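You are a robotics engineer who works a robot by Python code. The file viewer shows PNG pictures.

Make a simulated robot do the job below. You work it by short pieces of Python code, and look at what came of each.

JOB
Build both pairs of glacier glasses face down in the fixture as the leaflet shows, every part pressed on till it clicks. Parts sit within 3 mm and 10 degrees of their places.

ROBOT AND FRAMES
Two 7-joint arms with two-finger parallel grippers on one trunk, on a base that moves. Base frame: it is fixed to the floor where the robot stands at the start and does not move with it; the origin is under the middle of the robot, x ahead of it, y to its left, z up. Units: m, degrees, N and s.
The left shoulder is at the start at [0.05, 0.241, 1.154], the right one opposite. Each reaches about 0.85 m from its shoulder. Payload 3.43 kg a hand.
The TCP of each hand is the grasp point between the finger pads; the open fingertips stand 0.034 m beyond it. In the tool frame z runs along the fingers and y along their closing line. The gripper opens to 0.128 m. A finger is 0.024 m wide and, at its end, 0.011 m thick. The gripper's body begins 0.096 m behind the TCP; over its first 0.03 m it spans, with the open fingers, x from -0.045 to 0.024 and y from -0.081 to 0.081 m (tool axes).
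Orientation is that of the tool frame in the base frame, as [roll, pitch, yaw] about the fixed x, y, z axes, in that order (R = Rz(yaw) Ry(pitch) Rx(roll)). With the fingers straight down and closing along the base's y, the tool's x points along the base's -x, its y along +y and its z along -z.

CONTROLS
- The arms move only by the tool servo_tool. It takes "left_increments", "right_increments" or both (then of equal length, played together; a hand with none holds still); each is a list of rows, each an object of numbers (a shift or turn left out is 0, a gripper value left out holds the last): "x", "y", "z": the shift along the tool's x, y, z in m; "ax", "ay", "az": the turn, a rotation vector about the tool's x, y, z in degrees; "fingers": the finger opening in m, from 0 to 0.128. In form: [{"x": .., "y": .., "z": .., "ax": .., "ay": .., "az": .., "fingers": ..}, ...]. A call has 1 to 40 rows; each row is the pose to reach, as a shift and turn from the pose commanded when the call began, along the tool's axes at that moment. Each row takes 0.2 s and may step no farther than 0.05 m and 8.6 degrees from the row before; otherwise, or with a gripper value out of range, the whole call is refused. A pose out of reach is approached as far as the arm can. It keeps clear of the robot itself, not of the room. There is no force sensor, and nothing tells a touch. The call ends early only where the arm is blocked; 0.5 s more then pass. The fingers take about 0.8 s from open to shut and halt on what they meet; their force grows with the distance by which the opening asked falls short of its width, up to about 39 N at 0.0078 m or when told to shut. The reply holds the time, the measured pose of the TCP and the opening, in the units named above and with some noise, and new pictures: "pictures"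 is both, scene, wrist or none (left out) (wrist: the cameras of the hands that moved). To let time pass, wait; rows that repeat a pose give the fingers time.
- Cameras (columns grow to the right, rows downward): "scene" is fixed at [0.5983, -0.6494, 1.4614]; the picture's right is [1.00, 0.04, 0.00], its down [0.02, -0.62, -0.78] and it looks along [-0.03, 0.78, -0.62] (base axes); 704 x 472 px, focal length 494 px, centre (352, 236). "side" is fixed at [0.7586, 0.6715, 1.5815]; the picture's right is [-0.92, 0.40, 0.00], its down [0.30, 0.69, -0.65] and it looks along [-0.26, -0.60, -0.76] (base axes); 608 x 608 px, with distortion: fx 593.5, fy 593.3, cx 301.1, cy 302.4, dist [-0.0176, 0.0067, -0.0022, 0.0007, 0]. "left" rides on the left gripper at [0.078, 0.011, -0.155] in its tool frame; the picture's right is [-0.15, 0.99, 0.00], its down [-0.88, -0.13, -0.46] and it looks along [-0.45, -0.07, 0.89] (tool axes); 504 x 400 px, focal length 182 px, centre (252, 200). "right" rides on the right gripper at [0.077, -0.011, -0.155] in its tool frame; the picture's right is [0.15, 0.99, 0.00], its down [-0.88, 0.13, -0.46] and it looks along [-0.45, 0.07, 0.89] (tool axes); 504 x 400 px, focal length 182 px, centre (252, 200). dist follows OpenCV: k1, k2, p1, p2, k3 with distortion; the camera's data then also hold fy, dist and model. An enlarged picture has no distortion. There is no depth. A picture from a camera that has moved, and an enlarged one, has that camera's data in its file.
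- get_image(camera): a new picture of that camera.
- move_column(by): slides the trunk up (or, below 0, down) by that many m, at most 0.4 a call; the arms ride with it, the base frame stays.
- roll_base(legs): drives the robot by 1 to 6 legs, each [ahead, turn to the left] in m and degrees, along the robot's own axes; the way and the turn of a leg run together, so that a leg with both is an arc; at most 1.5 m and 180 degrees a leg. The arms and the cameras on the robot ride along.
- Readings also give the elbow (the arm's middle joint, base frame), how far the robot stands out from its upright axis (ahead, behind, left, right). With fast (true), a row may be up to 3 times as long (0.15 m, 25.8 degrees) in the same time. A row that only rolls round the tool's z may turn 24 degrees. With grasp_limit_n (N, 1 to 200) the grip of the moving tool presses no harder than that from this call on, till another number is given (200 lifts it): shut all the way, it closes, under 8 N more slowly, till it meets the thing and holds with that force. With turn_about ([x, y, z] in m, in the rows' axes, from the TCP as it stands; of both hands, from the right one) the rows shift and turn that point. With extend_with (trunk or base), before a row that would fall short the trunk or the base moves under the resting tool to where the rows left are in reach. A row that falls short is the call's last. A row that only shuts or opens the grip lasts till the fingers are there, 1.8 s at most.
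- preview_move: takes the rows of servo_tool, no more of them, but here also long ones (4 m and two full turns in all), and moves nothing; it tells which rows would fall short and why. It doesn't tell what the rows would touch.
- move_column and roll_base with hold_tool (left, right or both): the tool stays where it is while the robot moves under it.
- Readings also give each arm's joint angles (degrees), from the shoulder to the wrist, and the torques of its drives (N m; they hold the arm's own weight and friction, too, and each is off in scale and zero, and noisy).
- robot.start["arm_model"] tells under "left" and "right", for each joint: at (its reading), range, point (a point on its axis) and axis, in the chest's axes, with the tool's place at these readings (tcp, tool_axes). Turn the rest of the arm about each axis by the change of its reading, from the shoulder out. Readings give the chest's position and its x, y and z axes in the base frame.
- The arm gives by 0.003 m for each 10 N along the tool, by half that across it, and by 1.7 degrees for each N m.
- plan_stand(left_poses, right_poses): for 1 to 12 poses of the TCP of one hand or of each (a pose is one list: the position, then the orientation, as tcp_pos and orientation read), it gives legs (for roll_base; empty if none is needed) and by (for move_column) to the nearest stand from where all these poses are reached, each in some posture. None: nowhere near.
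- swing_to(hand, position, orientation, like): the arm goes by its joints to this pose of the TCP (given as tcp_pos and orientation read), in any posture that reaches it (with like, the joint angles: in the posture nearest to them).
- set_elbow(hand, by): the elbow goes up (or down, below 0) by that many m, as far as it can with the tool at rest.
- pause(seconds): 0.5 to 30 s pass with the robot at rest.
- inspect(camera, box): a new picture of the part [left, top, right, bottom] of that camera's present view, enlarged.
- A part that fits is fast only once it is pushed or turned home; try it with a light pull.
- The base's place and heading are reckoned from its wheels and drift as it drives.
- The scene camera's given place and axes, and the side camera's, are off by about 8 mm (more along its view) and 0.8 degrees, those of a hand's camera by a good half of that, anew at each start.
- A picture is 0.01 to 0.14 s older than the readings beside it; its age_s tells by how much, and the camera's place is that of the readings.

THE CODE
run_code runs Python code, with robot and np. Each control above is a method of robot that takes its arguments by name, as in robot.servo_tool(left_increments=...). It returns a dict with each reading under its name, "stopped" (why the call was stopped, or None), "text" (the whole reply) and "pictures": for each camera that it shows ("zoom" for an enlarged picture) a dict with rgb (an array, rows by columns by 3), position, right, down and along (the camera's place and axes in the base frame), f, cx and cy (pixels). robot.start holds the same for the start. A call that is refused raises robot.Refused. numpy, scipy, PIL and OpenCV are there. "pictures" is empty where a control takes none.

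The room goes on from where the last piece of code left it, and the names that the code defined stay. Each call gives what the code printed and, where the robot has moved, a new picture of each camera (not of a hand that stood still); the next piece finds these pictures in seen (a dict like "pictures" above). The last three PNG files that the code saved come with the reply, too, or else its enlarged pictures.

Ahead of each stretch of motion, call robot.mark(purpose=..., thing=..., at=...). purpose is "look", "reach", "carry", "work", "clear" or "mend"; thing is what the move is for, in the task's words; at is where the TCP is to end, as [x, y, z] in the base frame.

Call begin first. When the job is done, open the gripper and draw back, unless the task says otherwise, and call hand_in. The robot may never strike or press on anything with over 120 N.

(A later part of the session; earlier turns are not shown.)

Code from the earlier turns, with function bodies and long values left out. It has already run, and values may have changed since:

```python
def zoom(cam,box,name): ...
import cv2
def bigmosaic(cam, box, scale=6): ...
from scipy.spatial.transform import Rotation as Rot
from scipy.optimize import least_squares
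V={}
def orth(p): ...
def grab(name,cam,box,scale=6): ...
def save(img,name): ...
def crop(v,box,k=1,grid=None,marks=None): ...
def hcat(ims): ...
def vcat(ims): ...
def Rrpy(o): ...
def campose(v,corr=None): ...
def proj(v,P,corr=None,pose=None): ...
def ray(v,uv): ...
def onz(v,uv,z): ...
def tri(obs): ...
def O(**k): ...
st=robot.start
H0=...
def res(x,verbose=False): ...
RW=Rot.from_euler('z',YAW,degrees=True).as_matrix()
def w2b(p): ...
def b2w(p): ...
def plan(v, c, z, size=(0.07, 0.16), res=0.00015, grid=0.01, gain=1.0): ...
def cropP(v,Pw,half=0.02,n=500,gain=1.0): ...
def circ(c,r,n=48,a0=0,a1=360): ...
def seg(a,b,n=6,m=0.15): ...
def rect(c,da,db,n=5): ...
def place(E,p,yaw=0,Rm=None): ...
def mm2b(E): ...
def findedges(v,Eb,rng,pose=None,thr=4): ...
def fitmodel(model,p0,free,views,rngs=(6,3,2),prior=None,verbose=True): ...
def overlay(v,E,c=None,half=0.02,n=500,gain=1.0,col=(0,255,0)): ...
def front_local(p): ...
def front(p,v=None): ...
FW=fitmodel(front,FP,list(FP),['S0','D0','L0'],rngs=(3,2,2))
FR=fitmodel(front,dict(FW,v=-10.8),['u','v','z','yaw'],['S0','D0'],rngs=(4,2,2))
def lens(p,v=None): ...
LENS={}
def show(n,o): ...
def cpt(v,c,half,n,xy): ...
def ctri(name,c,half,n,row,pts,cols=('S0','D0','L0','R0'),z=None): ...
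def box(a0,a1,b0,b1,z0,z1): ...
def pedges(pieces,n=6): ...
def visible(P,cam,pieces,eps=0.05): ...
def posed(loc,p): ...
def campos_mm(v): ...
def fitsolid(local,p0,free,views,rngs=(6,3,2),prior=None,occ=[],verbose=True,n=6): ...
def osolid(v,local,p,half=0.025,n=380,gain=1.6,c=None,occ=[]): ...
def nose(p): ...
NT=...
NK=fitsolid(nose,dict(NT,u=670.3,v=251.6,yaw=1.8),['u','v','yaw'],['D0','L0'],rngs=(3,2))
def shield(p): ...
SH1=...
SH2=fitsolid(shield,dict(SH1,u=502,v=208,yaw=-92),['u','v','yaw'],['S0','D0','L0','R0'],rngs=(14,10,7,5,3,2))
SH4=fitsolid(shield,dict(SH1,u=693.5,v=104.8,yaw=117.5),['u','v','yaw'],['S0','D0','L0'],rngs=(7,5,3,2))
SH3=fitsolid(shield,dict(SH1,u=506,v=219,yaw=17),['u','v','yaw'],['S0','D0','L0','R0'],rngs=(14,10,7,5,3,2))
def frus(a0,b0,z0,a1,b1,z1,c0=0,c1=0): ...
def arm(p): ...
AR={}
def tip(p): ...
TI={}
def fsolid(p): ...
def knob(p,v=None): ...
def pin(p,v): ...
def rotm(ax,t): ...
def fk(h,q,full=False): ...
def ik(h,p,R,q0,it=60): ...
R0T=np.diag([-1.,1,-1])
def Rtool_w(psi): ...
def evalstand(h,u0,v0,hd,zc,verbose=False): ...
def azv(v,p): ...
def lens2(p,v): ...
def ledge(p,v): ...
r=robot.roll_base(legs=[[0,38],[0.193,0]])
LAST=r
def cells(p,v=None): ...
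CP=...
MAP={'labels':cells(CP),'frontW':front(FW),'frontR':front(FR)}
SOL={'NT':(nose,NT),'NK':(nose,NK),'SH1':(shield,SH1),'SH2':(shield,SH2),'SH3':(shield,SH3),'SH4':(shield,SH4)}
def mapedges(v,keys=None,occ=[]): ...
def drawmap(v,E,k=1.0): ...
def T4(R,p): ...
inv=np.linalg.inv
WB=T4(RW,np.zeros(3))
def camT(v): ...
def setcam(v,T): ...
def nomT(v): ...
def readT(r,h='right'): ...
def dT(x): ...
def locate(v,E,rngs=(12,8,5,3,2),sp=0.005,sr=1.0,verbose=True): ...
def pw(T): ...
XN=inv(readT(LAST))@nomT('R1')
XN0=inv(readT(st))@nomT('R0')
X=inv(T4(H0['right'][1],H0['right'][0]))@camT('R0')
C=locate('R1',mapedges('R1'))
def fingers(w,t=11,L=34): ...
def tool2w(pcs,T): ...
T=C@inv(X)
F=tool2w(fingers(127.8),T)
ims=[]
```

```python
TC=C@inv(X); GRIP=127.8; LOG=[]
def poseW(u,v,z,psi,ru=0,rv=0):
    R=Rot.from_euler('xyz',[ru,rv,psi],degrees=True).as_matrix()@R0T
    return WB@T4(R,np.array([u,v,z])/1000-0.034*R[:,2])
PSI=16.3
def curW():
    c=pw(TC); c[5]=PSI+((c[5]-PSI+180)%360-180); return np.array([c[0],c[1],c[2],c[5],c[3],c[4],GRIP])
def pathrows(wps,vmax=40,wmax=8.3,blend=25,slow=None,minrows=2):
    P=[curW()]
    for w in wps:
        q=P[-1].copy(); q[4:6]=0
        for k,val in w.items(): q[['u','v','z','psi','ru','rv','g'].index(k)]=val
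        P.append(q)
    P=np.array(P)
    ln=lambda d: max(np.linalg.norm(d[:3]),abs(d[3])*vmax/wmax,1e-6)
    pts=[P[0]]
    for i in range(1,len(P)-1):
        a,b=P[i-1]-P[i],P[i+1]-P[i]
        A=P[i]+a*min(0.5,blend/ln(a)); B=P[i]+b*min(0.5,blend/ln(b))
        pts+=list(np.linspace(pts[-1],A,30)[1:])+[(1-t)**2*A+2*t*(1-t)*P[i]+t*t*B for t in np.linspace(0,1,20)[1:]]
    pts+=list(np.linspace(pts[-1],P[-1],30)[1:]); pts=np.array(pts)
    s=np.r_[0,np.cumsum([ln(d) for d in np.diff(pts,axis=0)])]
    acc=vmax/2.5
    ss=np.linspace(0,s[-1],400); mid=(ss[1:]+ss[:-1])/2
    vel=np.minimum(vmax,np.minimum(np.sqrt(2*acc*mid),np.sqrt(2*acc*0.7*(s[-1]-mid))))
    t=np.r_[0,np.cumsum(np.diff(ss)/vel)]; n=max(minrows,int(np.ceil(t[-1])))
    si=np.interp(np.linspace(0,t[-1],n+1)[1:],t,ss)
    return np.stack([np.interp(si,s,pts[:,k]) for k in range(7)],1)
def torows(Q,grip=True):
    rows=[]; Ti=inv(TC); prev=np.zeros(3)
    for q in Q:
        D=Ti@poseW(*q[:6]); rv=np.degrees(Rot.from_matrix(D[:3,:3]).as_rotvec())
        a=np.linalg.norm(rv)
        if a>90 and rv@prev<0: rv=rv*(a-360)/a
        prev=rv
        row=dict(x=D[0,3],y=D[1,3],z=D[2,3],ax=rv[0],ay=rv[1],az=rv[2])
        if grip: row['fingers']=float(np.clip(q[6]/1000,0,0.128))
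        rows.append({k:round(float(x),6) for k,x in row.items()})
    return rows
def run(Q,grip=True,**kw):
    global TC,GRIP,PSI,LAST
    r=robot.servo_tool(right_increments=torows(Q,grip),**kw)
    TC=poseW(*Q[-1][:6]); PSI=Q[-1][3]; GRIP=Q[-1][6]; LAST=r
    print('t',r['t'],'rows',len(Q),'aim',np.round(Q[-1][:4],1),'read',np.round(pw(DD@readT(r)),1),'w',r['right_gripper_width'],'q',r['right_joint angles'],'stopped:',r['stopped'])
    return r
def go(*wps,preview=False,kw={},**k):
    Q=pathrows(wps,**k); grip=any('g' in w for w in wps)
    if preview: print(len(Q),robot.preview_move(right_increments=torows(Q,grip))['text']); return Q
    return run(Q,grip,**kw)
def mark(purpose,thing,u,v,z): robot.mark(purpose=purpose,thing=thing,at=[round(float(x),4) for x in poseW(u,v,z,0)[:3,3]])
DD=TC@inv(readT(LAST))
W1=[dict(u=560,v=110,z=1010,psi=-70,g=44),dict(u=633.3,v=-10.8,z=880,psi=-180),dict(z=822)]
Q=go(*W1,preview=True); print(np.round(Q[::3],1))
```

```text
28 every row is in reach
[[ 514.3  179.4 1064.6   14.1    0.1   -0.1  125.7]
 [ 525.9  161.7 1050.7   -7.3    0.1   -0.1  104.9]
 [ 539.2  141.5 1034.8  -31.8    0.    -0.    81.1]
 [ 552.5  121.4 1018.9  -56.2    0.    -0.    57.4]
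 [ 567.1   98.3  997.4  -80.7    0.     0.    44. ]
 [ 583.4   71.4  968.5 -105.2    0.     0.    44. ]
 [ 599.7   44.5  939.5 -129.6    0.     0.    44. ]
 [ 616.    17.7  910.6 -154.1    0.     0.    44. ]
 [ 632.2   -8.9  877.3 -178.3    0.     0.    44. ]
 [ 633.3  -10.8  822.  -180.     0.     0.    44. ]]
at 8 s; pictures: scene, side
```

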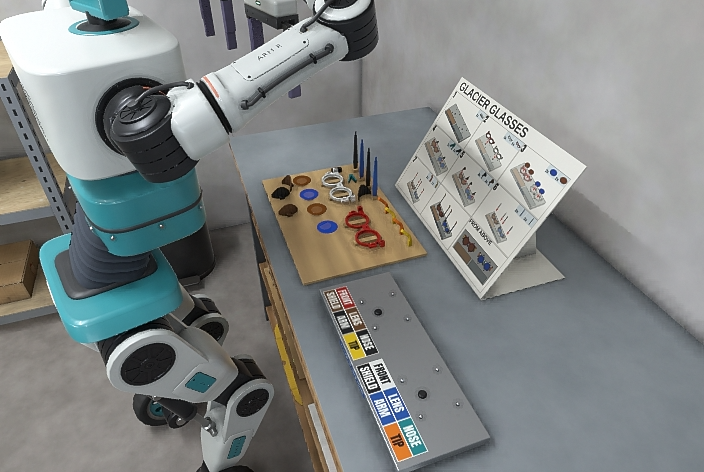

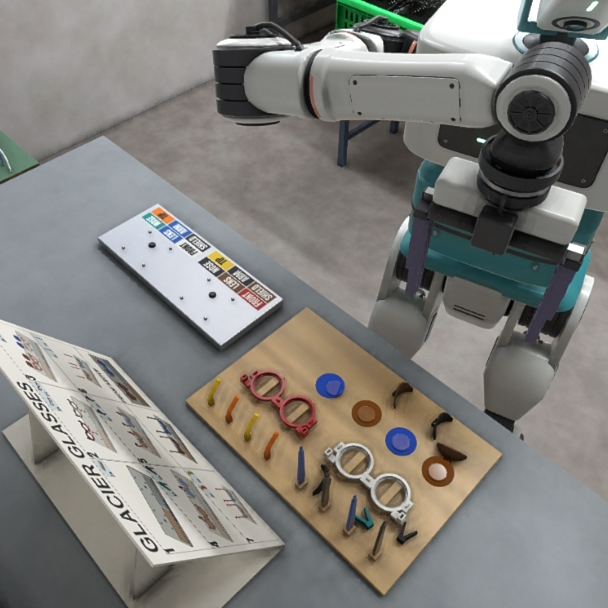

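```python
mark('reach','red front',633.3,-10.8,797)
try: r=go(*W1,wmax=13)
except robot.Refused as e:
    print('refused',e); r=go(*W1)
NV=[2]
def look(box=(60,60,450,290),keys=None,occ=[],rngs=(16,10,6,3,2),setTC=True):
    global TC
    NV[0]+=1; v='R%d'%NV[0]; grab(v,'right',box)
    setcam(v,TC@X)
    C=locate(v,mapedges(v,keys,tool2w(fingers(LAST['right_gripper_width']*1000),TC)+occ),rngs=rngs)
    LOG.append(dict(v=v,C=C,N=nomT(v),T=readT(LAST),w=LAST['right_gripper_width'],q=LAST['right_joint angles'],chest=LAST['chest position']))
    print(v,'seen at',np.round(pw(C@inv(X)),2))
    if setTC: TC=C@inv(X)
    return v
v=look()
save(drawmap(v,mapedges(v),0.6),'a.png')
```

```text
refused row 3 steps farther than a row can; nothing moved
t 13.7 rows 28 aim [ 633.3  -10.8  822.  -180. ] read [ 632.7  -11.1  822.9   -0.1   -0.  -180. ] w 0.0445 q [107.3, 39.5, -123.6, 107.8, -83.1, 64.7, 79.1] stopped: None
locate R3 n 1104 med 0.38 inl 0.85 moved [ 1.1 -2.1 -1. ] [-0.2  -0.15 -0.18]
R3 seen at [ 635.02  -11.05  822.17   -0.19   -0.23 -179.91]
at 14 s; pictures: scene, right, side, a.png
```

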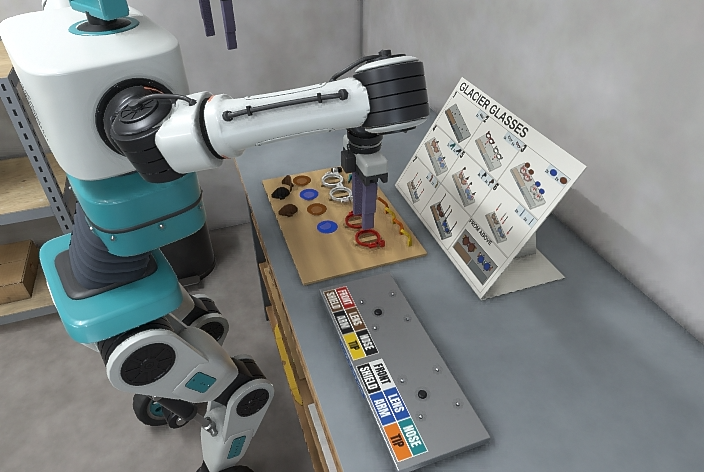

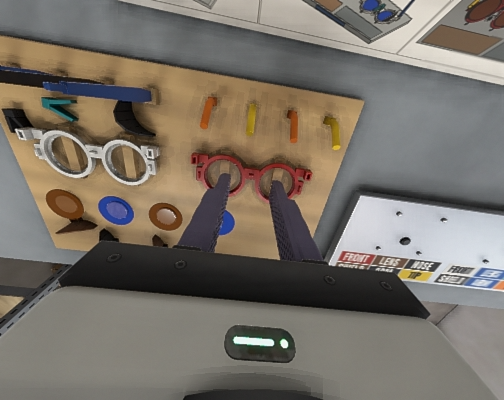

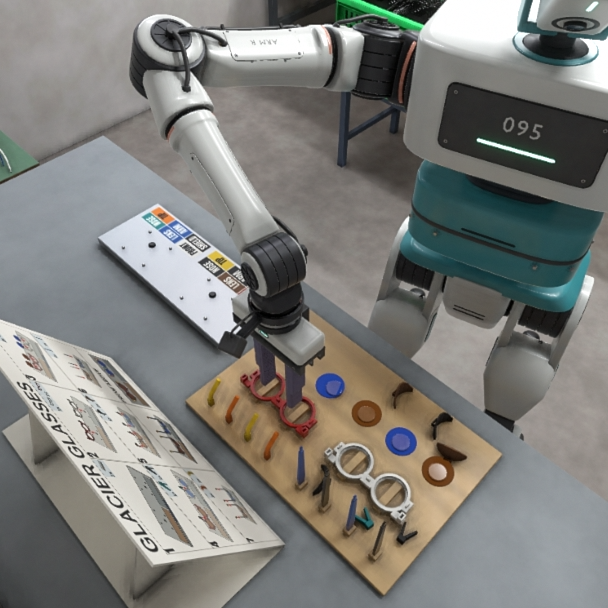

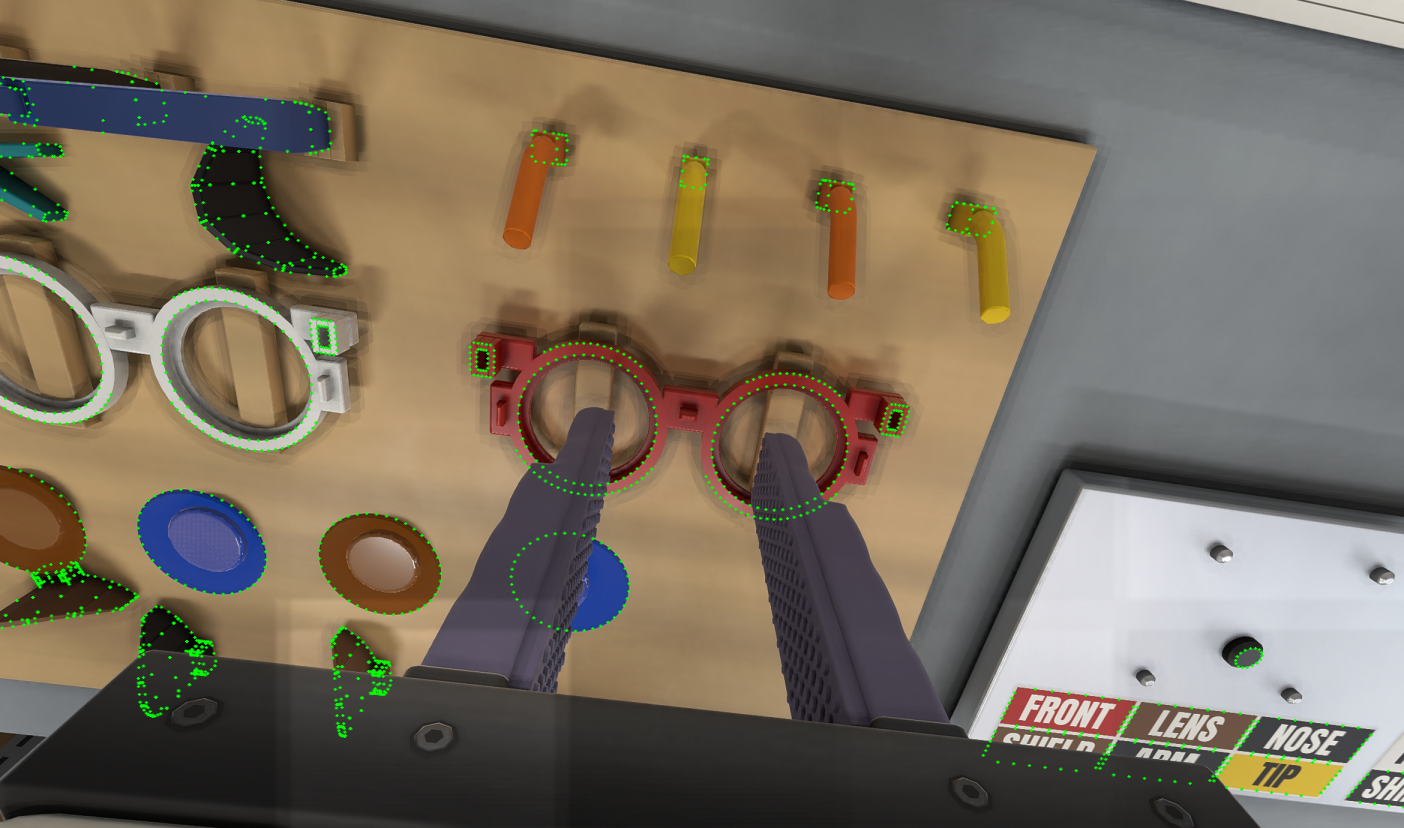

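```python
def grabat(name,cam,Pw,half=0.06):
    ref=V['S0' if cam=='scene' else 'D0']; P=w2b(np.array(Pw)/1000); c=proj(ref,P)/6; p,R=campose(ref); h=half*ref['f']/6/((P-p)@R[2])
    grab(name,cam,[c[0]-h,c[1]-h,c[0]+h,c[1]+h]); return name
def fixed(Pw,half=0.06):
    NV[0]+=1; return [grabat('S%d'%NV[0],'scene',Pw,half),grabat('D%d'%NV[0],'side',Pw,half)]
vs=fixed((634,-11,860),0.09)+[v]
F=tool2w(fingers(44.5),TC)
rows=[]
for i in(0,2):
    ims=[]
    for vv in vs:
        e=pedges([F[i]],10); e=e[visible(e[:,:3],campos_mm(vv),F)]
        ims.append(overlay(vv,e,F[i][4:].mean(0)+[0,0,8],0.024,480,1.6))
    rows.append(hcat(ims))
save(vcat(rows),'a.png')
```

```text
at 14 s; pictures: a.png
```

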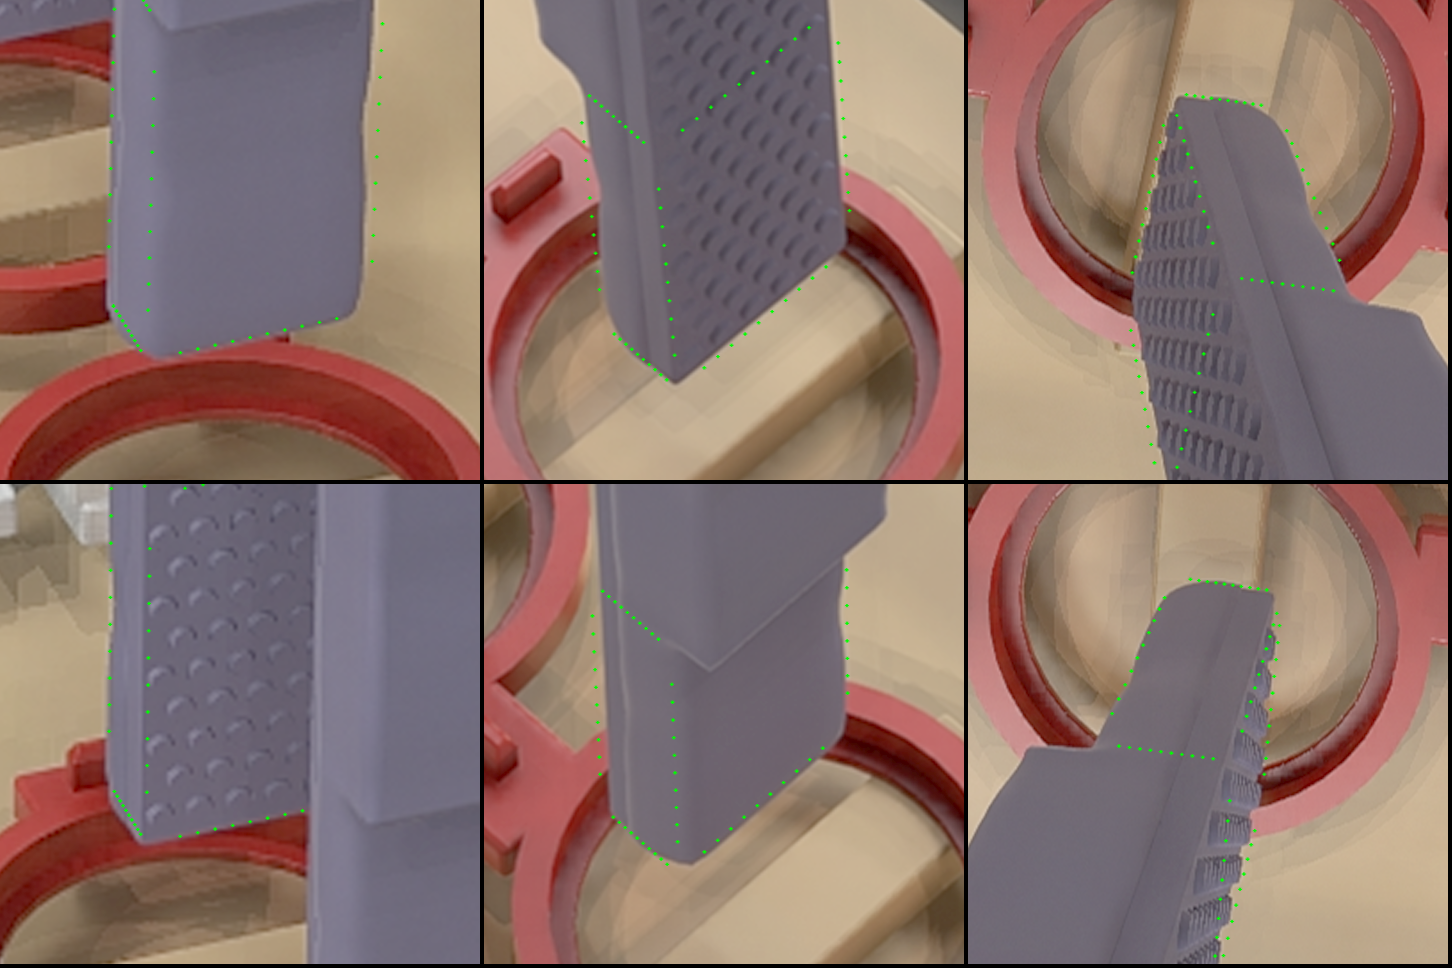

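```python
def padmodel(p,v):
    y=p['w']/2+p['d']; h=p['hw']; E=[]
    if v[0]=='D': E=[seg((-h,y,-45),(-h,y,32),24,0.02),seg((-h,y,34),(h,y,34),12),seg((h,-y,-45),(h,-y,32),24,0.02)]
    if v[0]=='S': E=[seg((-h,y,-45),(-h,y,32),24,0.02),seg((-h,-y,34),(4,-y,34),10)]
    if v[0]=='R':
        for s in(1,-1): E+=[seg((h,s*(y+1),34),(h,s*(y+5),34),8,0.02),seg((-h,s*y,-50),(-h,s*y,0),14,0.02),seg((h,s*y,-50),(h,s*y,30),14,0.02)]
    E=np.vstack(E); Tw=inv(WB)@poseW(p['u'],p['v'],p['z'],p['psi'],p['ru'],p['rv'])
    return place(E,Tw[:3,3]*1000,Rm=Tw[:3,:3])
c=curW(); p0=dict(u=c[0],v=c[1],z=c[2],psi=c[3],ru=c[4],rv=c[5],w=44.5,d=0.7,hw=11.8)
pp=fitmodel(padmodel,p0,['u','v','z','psi','ru','rv','d','hw'],vs,rngs=(4,3,2),prior=dict(psi=.1,ru=.1,rv=.1))
pp2=fitmodel(padmodel,p0,['u','v','z','d','hw'],vs,rngs=(4,3,2))
save(hcat([overlay(vv,padmodel(pp,vv),(634,-11,845),0.05,500,1.6) for vv in vs]),'a.png')
for L_ in LOG: print(np.round(pw(L_['N']@inv(XN)),2),np.round(pw(L_['T']),2))
print(np.round(pw(nomT('R1')@inv(XN)),2))
```

```text
{'u': 634.61, 'v': -11.16, 'z': 821.27, 'psi': -179.9, 'ru': -0.3, 'rv': -0.08, 'd': 0.8, 'hw': 11.9} n 151 med 0.23
{'u': 634.59, 'v': -11.13, 'z': 821.22, 'd': 0.9, 'hw': 11.95} n 152 med 0.31
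[633.38 -15.4  822.5   -0.15  -0.18 179.92] [632.45 -15.22 821.9   -0.1   -0.1  179.8 ]
[ 513.93  177.65 1065.2     0.1     0.     16.1 ]
at 14 s; pictures: a.png
```

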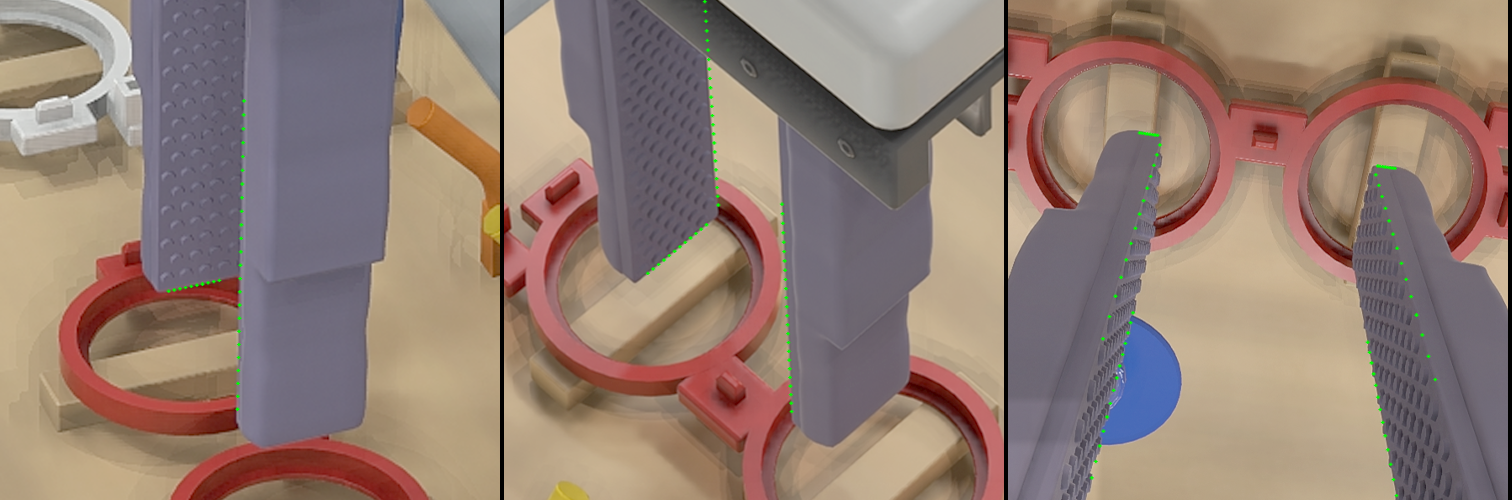

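```python
TC=poseW(634.6,-11.14,821.25,-179.9,-0.2,-0.12); X=inv(TC)@LOG[-1]['C']; print(X)
DD=TC@inv(readT(LAST))
def grip(g,**kw):
    global GRIP,LAST
    r=robot.servo_tool(right_increments=[{'fingers':g/1000}],**kw); GRIP=g; LAST=r
    print('grip',g,'t',r['t'],'read',np.round(pw(DD@readT(r)),1),'w',r['right_gripper_width'],r['stopped']); return r
go(dict(u=633.3,v=-10.8,z=812,psi=-180),dict(z=797.1,g=38),vmax=12)
v=look(box=(100,80,420,280),rngs=(6,3,2))
```

```text
[[ 0.1472 -0.8796 -0.4524  0.0803]
 [ 0.9891  0.1296  0.0699 -0.0107]
 [-0.0029 -0.4578  0.889  -0.155 ]
 [ 0.      0.      0.      1.    ]]
t 15.0 rows 5 aim [ 633.3  -10.8  797.1 -180. ] read [632.4 -11.  796.6   0.3   0.1 179.8] w 0.0388 q [104.4, 38.1, -124.8, 107.1, -86.1, 62.6, 81.2] stopped: None
locate R5 n 553 med 0.43 inl 0.81 moved [-0.9  0.5  0.8] [-0.    0.17  0.35]
R5 seen at [632.44 -10.71 796.57   0.31   0.05 179.77]
at 15 s; pictures: scene, right, side, 276_zoom.png, 277_zoom.png, 278_zoom.png
```

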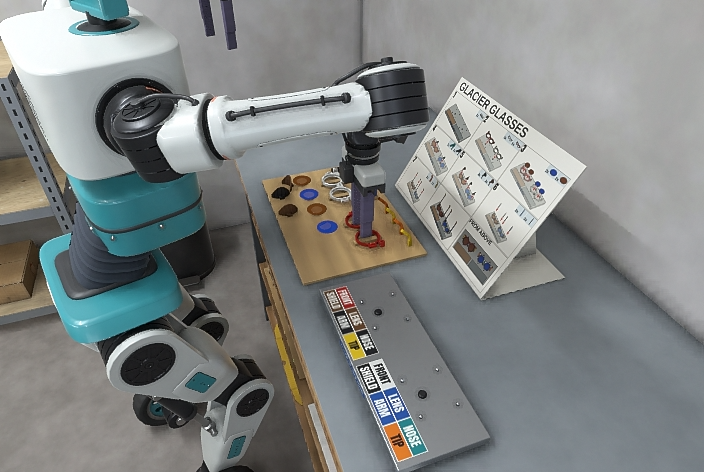

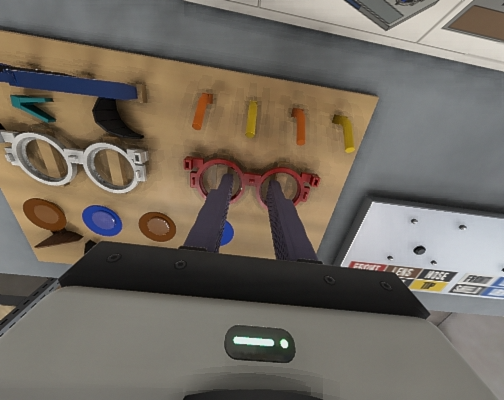

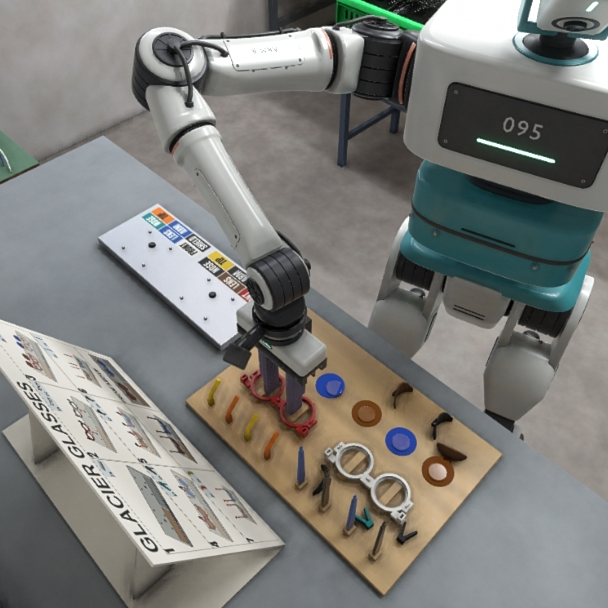

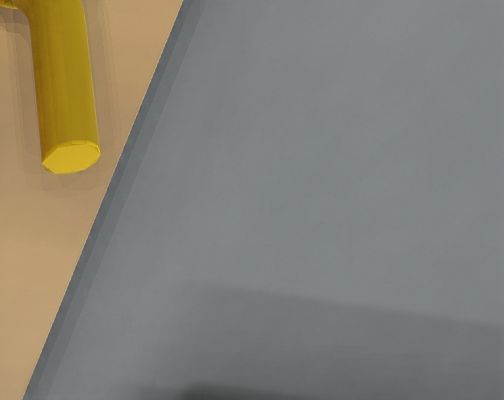

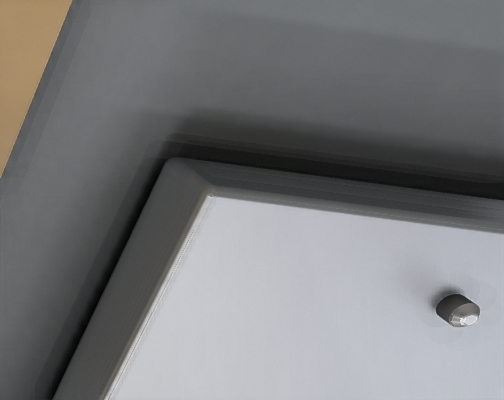

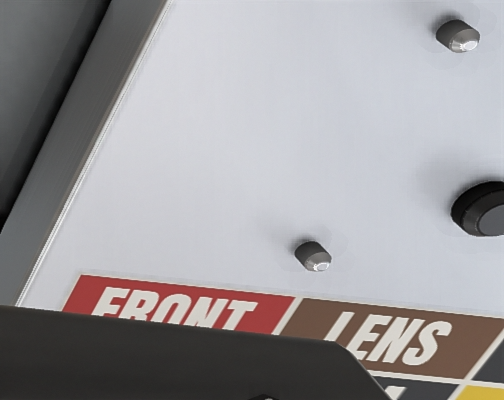

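```python
# keep the commanded chain, to learn how the arm lands
C1=camT('R1')@inv(inv(T4(H0['right'][1],H0['right'][0]))@camT('R0'))
CMD=camT('R1')@inv(X)@inv(C1)@poseW(633.3,-10.8,822,-180); LOG[0]['cmd']=CMD.copy()
CMD=CMD@inv(poseW(634.6,-11.14,821.25,-179.9,-0.2,-0.12))@poseW(633.3,-10.8,797.1,-180); LOG[1]['cmd']=CMD.copy()
HIST=[]
def run(Q,grip=True,**kw):
    global TC,GRIP,PSI,LAST,CMD
    r=robot.servo_tool(right_increments=torows(Q,grip),**kw)
    Ti=inv(TC); chain=[CMD]+[CMD@Ti@poseW(*q[:6]) for q in Q]; CMD=chain[-1]
    TC=poseW(*Q[-1][:6]); PSI=Q[-1][3]; GRIP=Q[-1][6]; HIST.append(dict(chain=chain,q0=LAST['right_joint angles'],r={k:x for k,x in r.items() if k!='pictures'})); LAST=r
    print('t',r['t'],'rows',len(Q),'aim',np.round(Q[-1][:4],1),'read',np.round(pw(DD@readT(r)),1),'w',r['right_gripper_width'],'q',r['right_joint angles'],'stopped:',r['stopped'])
    return r
def look(box=(100,70,420,280),keys=None,occ=[],rngs=(12,8,5,3,2),setTC=True):
    global TC
    NV[0]+=1; v='R%d'%NV[0]; grab(v,'right',box)
    setcam(v,TC@X)
    body=[box_(-45,24,-81,81,-126,-92)]
    C=locate(v,mapedges(v,keys,tool2w(fingers(LAST['right_gripper_width']*1000)+body,TC)+occ),rngs=rngs)
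    LOG.append(dict(v=v,C=C,N=nomT(v),T=readT(LAST),w=LAST['right_gripper_width'],q=LAST['right_joint angles'],chest=LAST['chest position'],cmd=CMD.copy(),h=len(HIST)))
    e=pw(C@inv(X))-pw(CMD); e[5]=(e[5]+180)%360-180
    print(v,'seen at',np.round(pw(C@inv(X)),2),'vs cmd',np.round(e,2))
    if setTC: TC=C@inv(X)
    for k in list(V):
        if k[1:].isdigit() and 5<int(k[1:])<NV[0]-25: V[k].pop('img',None)
    return v
box_=box
for L_ in LOG: print(np.round(pw(L_['C']@inv(X))-pw(L_['cmd']),2))
grip(16)
del MAP['frontR']
mark('carry','red front',585.3,-250.6,799)
go(dict(z=850),dict(u=585.3,v=-250.6,z=850),dict(z=815),blend=35)
v=look()
vs=fixed((585,-250,815),0.085)+[v]
c=pw(TC); HF=fitmodel(front,dict(FW,u=c[0],v=c[1],z=c[2]+4.2,yaw=0),['u','v','z','yaw'],vs,rngs=(7,4,2))
save(vcat([hcat([overlay(vv,front(HF),(585,-250,812),0.08,700,1.2) for vv in vs[1:]])]),'a.png')
```

```text
[ 1.35 -0.38  0.24 -0.24 -0.02  0.09]
[ 0.49 -0.19 -0.29  0.06  0.03 -0.14]
grip 16 t 15.8 read [632.4 -10.9 797.1   0.3   0.1 179.8] w 0.0245 None
t 18.4 rows 11 aim [ 585.3 -250.6  815.  -180.2] read [ 585.9 -250.4  813.3    0.    -0.1  179.7] w 0.0247 q [108.3, 91.0, -122.8, 123.5, -98.3, 78.3, 49.9] stopped: None
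locate R6 n 207 med 0.02 inl 0.93 moved [-0.1 -1.5  1.1] [-0.21  0.08 -0.06]
R6 seen at [ 585.46 -250.78  813.59    0.07   -0.2   179.86] vs cmd [ 0.05 -0.24 -1.46  0.13 -0.17 -0.05]
{'u': 585.63, 'v': -250.59, 'z': 817.37, 'yaw': -0.13} n 573 med 0.49
at 18 s; pictures: scene, right, side, a.png
```

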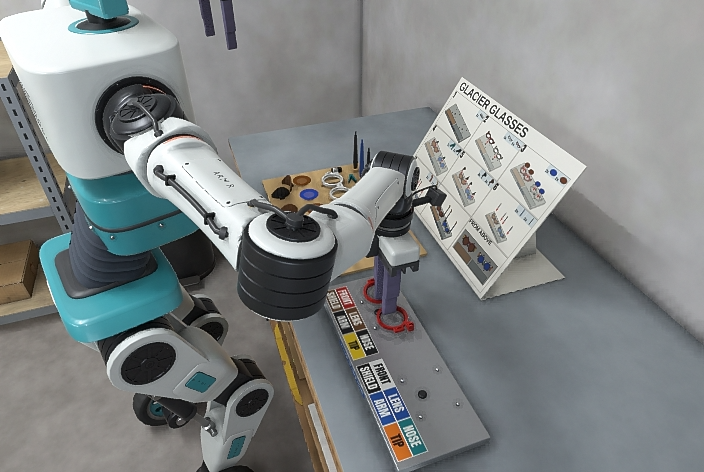

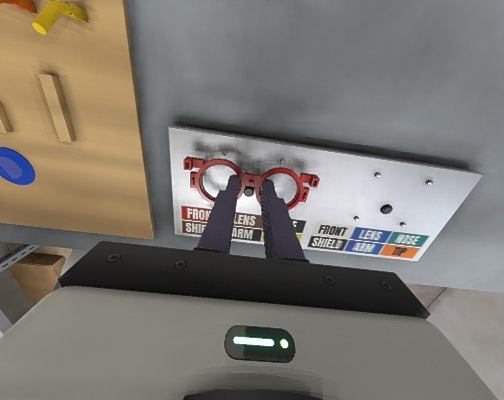

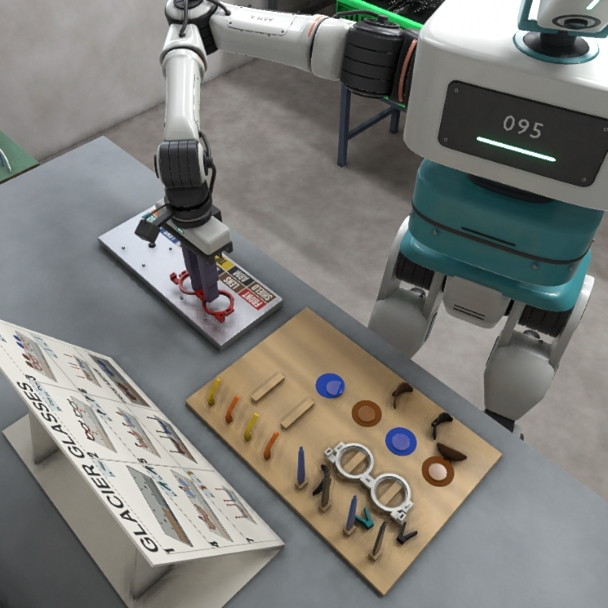

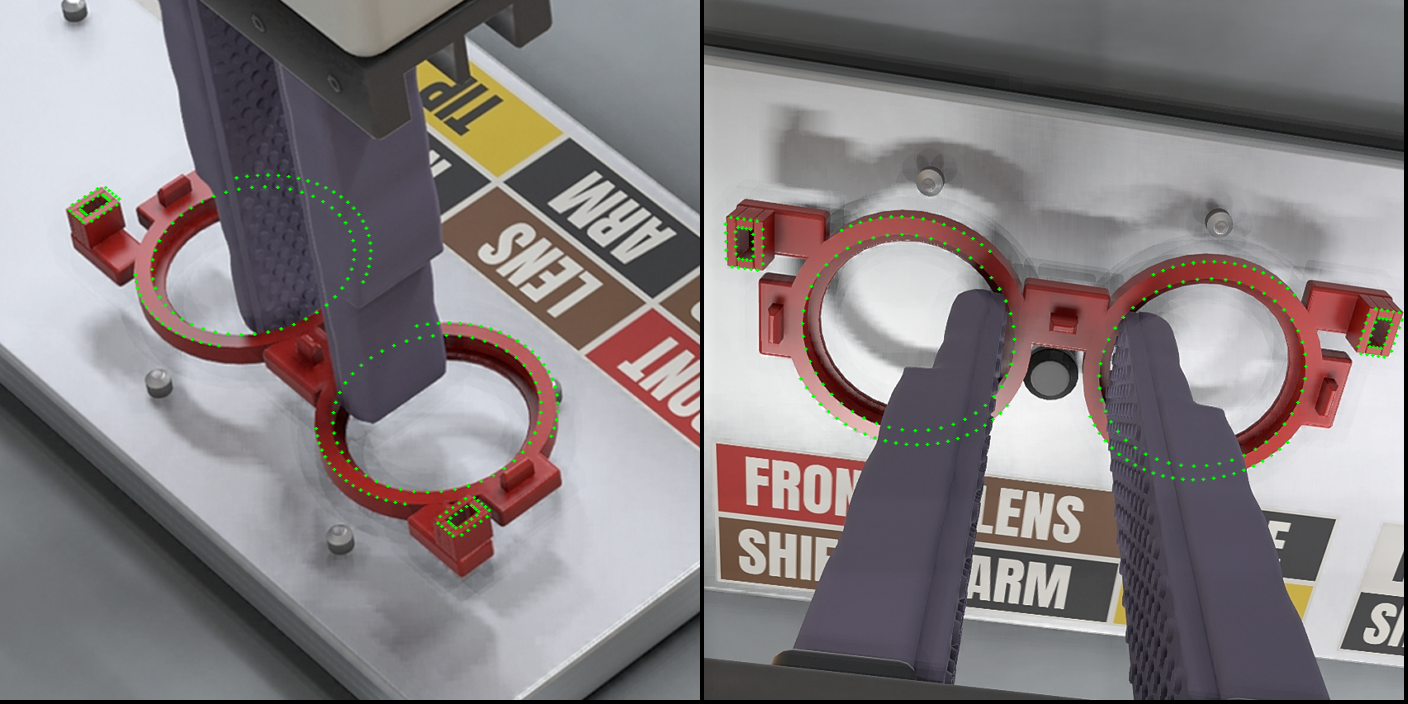

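```python
def rel(*steps,vmax=10,g=None,**k):
    c=curW(); wps=[]
    for d in steps:
        w=dict(u=c[0]+d[0],v=c[1]+d[1],z=c[2]+d[2],psi=c[3]+(d[3] if len(d)>3 else 0),ru=c[4],rv=c[5])
        if g is not None: w['g']=g
        wps.append(w)
    return go(*wps,vmax=vmax,**k)
def frontT(p,v=None): return place(front_local(p),(p['u'],p['v'],p['z']),Rm=Rot.from_euler('xyz',[p.get('rx',0),p.get('ry',0),p['yaw']],degrees=True).as_matrix())
def seefront(p,show=True):
    vs=fixed((p['u'],p['v'],p['z']),0.085)
    q=fitmodel(frontT,dict(p,rx=0,ry=0),['u','v','z','yaw','rx','ry'],vs+[LOG[-1]['v']],rngs=(6,3,2))
    if show: save(hcat([overlay(vv,frontT(q),(p['u'],p['v'],p['z']),0.075,560,1.2) for vv in vs]),'a.png')
    return q
mark('work','red front',585.3,-250.6,799)
rel((-0.3,0,-8),(-0.3,0,-18.6),vmax=6)
print(LAST['right_joint torques'])
v=look(); HF=seefront(dict(HF,z=803))
```

```text
t 19.9 rows 7 aim [ 585.2 -250.8  795.  -180.1] read [ 586.3 -250.9  799.2    0.1   -0.1  179.7] w 0.0247 q [106.2, 90.1, -124.0, 122.7, -99.9, 75.3, 50.6] stopped: None
[3.63, -2.05, 3.78, 0.97, 0.03, -0.35, 0.05]
locate R8 n 173 med 0.05 inl 0.92 moved [-0.5  2.1 -3.8] [0.2  0.14 0.21]
R8 seen at [ 585.69 -250.78  799.02    0.26    0.03  179.73] vs cmd [ 0.52 -0.28  2.57  0.32  0.06 -0.17]
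{'u': 585.88, 'v': -250.63, 'z': 802.87, 'yaw': -0.34, 'rx': -0.02, 'ry': -0.07} n 586 med 0.47
at 20 s; pictures: scene, right, side, a.png
```

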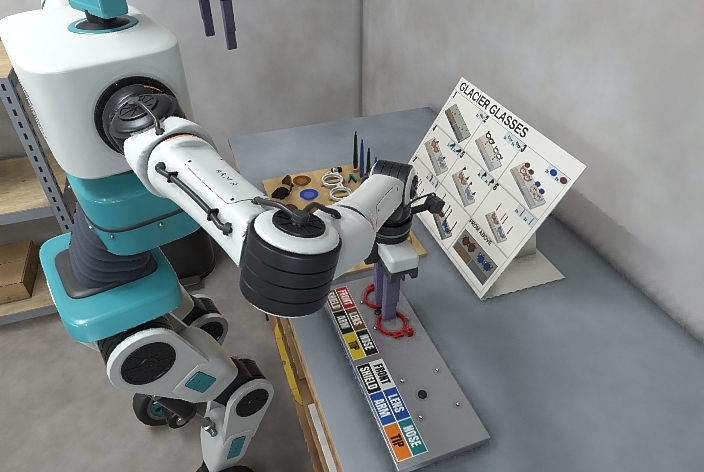

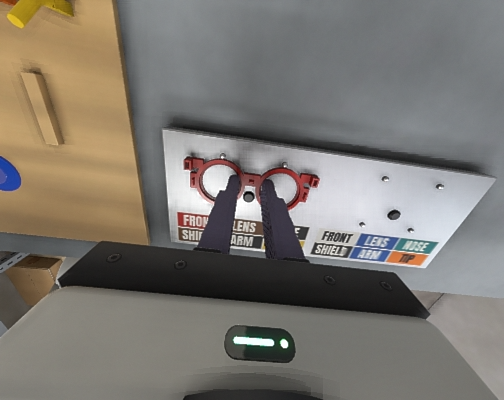

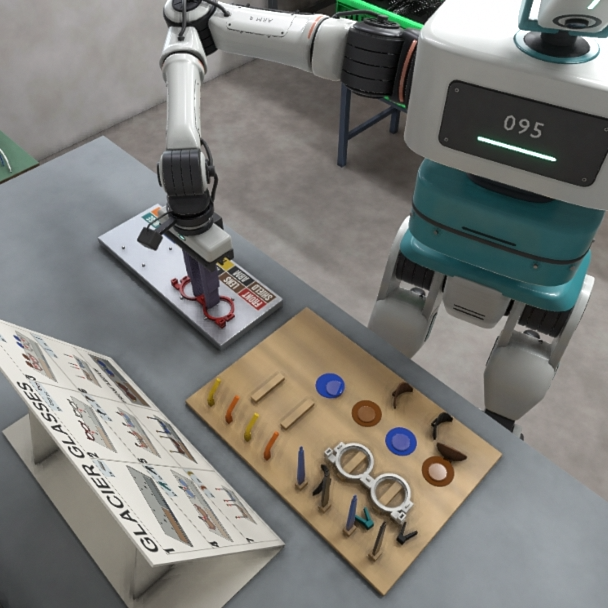

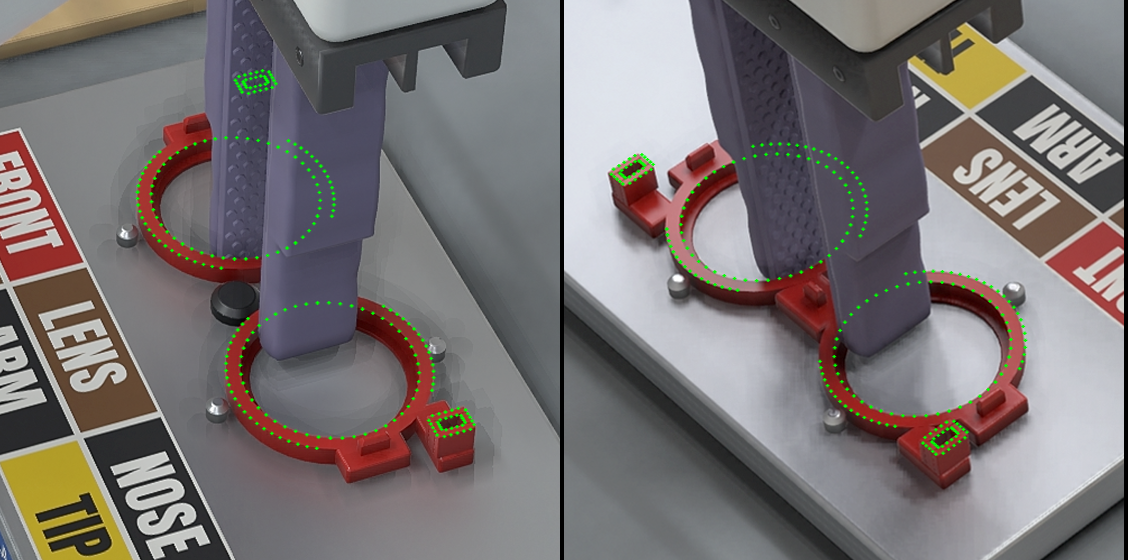

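```python
rel((0,0,6.5),vmax=4)
print(LAST['right_joint torques'])
v=look(); HF=seefront(HF)
```

```text
t 21.1 rows 5 aim [ 585.7 -250.8  805.5 -180.3] read [ 586.  -251.5  803.4   -0.1   -0.2  179.8] w 0.0247 q [106.5, 90.6, -123.2, 123.1, -99.3, 76.3, 50.1] stopped: None
[5.69, -1.13, 5.29, 1.28, -0.23, 0.25, 0.09]
locate R10 n 203 med 0.05 inl 0.92 moved [ 0.8 -0.9  2.3] [-0.17 -0.14 -0.2 ]
R10 seen at [ 584.94 -251.16  803.31    0.07   -0.18  179.85] vs cmd [-0.23 -0.63  0.36  0.13 -0.15 -0.06]
{'u': 585.96, 'v': -250.58, 'z': 802.86, 'yaw': -0.16, 'rx': -0.17, 'ry': -2.42} n 307 med 0.63
at 21 s; pictures: scene, right, side, a.png
```

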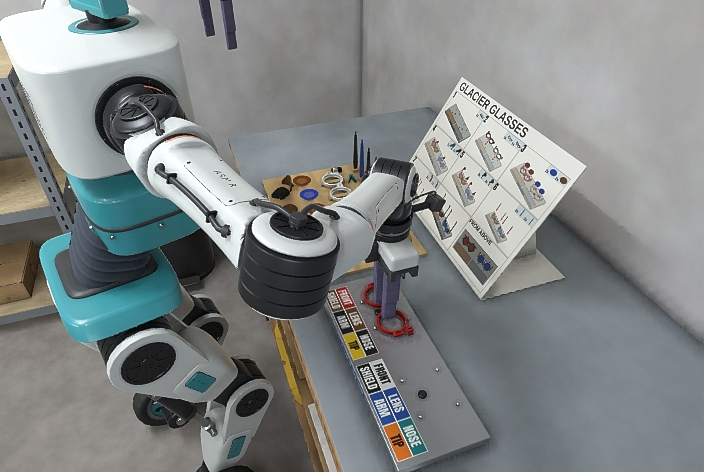

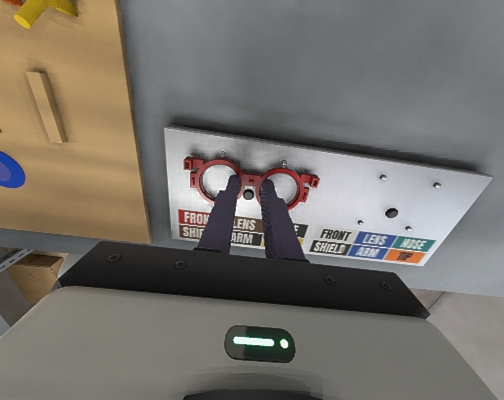

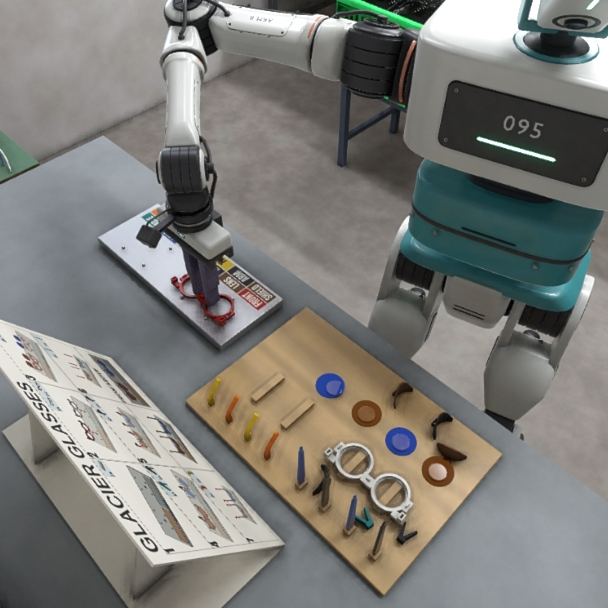

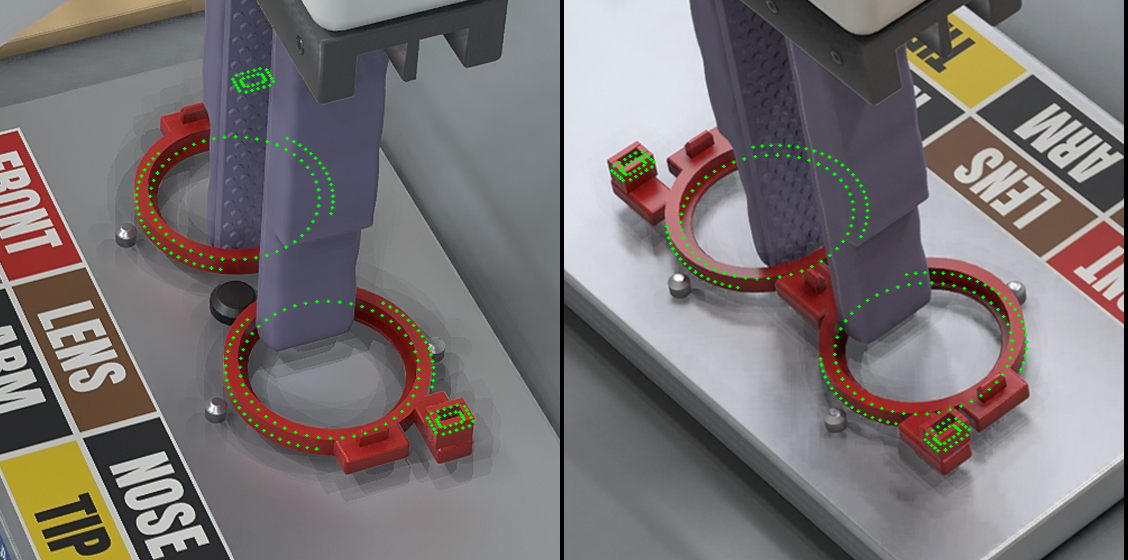

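```python
rel((0,0,4),(-0.2,0.1,-14.5),vmax=6,blend=1)
print(LAST['right_joint torques'])
v=look(setTC=False); HF=seefront(dict(HF,z=802.8,u=585.4))
```

```text
t 22.6 rows 7 aim [ 584.7 -251.1  788.8 -180.2] read [ 585.7 -251.1  798.9    0.    -0.1  179.8] w 0.0247 q [105.4, 90.0, -123.3, 122.4, -99.7, 75.1, 50.2] stopped: None
[1.08, -1.61, -0.36, 0.46, -0.26, -2.03, 0.11]
locate R12 n 45 med 0.38 inl 0.76 moved [-1.5  5.   6.3] [ 0.28  0.65 -0.63]
R12 seen at [ 578.52 -252.69  785.14    0.32    0.14 -179.29] vs cmd [-6.49 -2.29 -3.31  0.38  0.17  0.8 ]
{'u': 585.52, 'v': -250.94, 'z': 802.93, 'yaw': -0.4, 'rx': 0.04, 'ry': -0.13} n 448 med 0.46
at 23 s; pictures: scene, right, side, a.png
```

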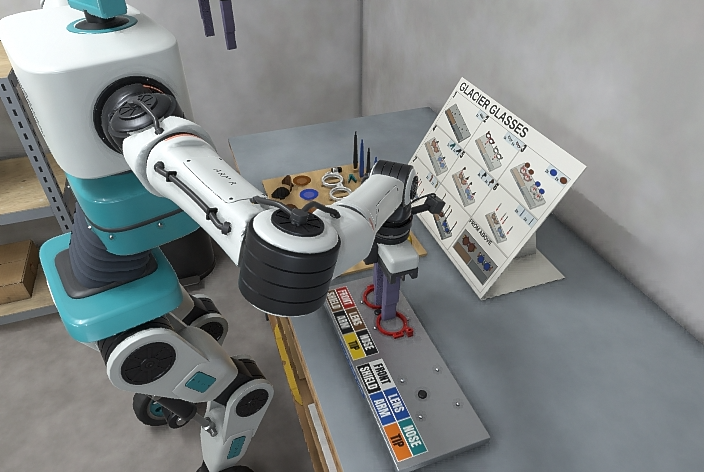

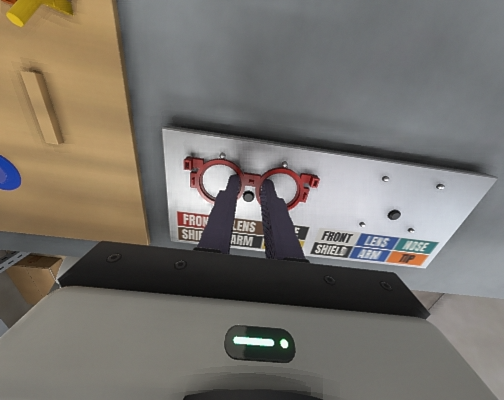

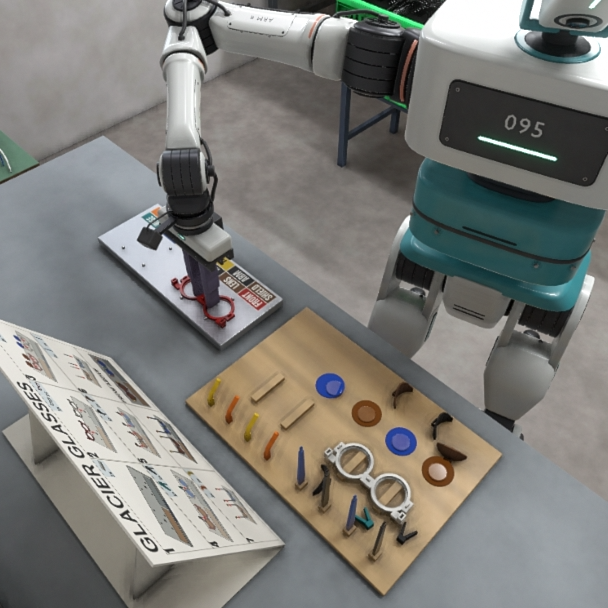

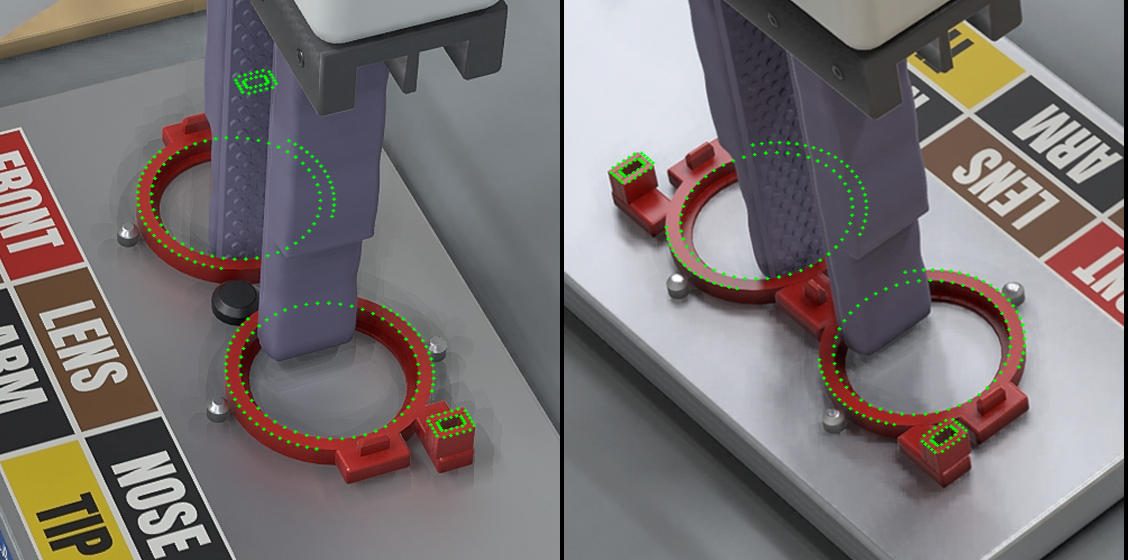

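```python
LOG.pop()
def look(box=(100,70,420,280),keys=None,occ=[],rngs=(10,6,3,2),setTC=True):
    global TC,DD
    NV[0]+=1; v='R%d'%NV[0]; grab(v,'right',box)
    T0=DD@readT(LAST); setcam(v,T0@X)
    body=[box_(-45,24,-81,81,-126,-92)]
    C=locate(v,mapedges(v,keys,tool2w(fingers(LAST['right_gripper_width']*1000)+body,T0)+occ),rngs=rngs,sp=0.001,sr=0.15)
    LOG.append(dict(v=v,C=C,N=nomT(v),T=readT(LAST),w=LAST['right_gripper_width'],q=LAST['right_joint angles'],chest=LAST['chest position'],cmd=CMD.copy(),h=len(HIST)))
    e=pw(C@inv(X))-pw(CMD); e[5]=(e[5]+180)%360-180
    print(v,'seen at',np.round(pw(C@inv(X)),2),'vs cmd',np.round(e,2))
    if setTC: TC=C@inv(X)
    for k in list(V):
        if k[1:].isdigit() and 5<int(k[1:])<NV[0]-25: V[k].pop('img',None)
    return v
rel((0,0,12.2),vmax=5)
print(LAST['right_joint torques'])
v=look(setTC=False); HF=seefront(dict(HF,z=pw(LOG[-1]['C']@inv(X))[2]+3.8))
```

```text
t 23.9 rows 6 aim [ 584.7 -251.1  801.  -180.2] read [ 585.3 -250.7  798.7   -0.1   -0.2  179.8] w 0.0247 q [105.3, 90.3, -122.7, 122.8, -99.5, 75.7, 50.2] stopped: None
[5.49, -1.05, 5.29, 0.93, -0.04, 0.35, 0.04]
locate R14 n 201 med 0.03 inl 0.91 moved [-0.4  0.4 -1. ] [-0.03  0.14  0.02]
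R14 seen at [ 585.35 -250.75  799.86    0.04   -0.23  179.84] vs cmd [ 0.38 -0.32 -0.79  0.1  -0.2  -0.06]
{'u': 585.55, 'v': -250.62, 'z': 803.82, 'yaw': -0.21, 'rx': 0.22, 'ry': 0.05} n 580 med 0.28
at 24 s; pictures: scene, side, a.png
```

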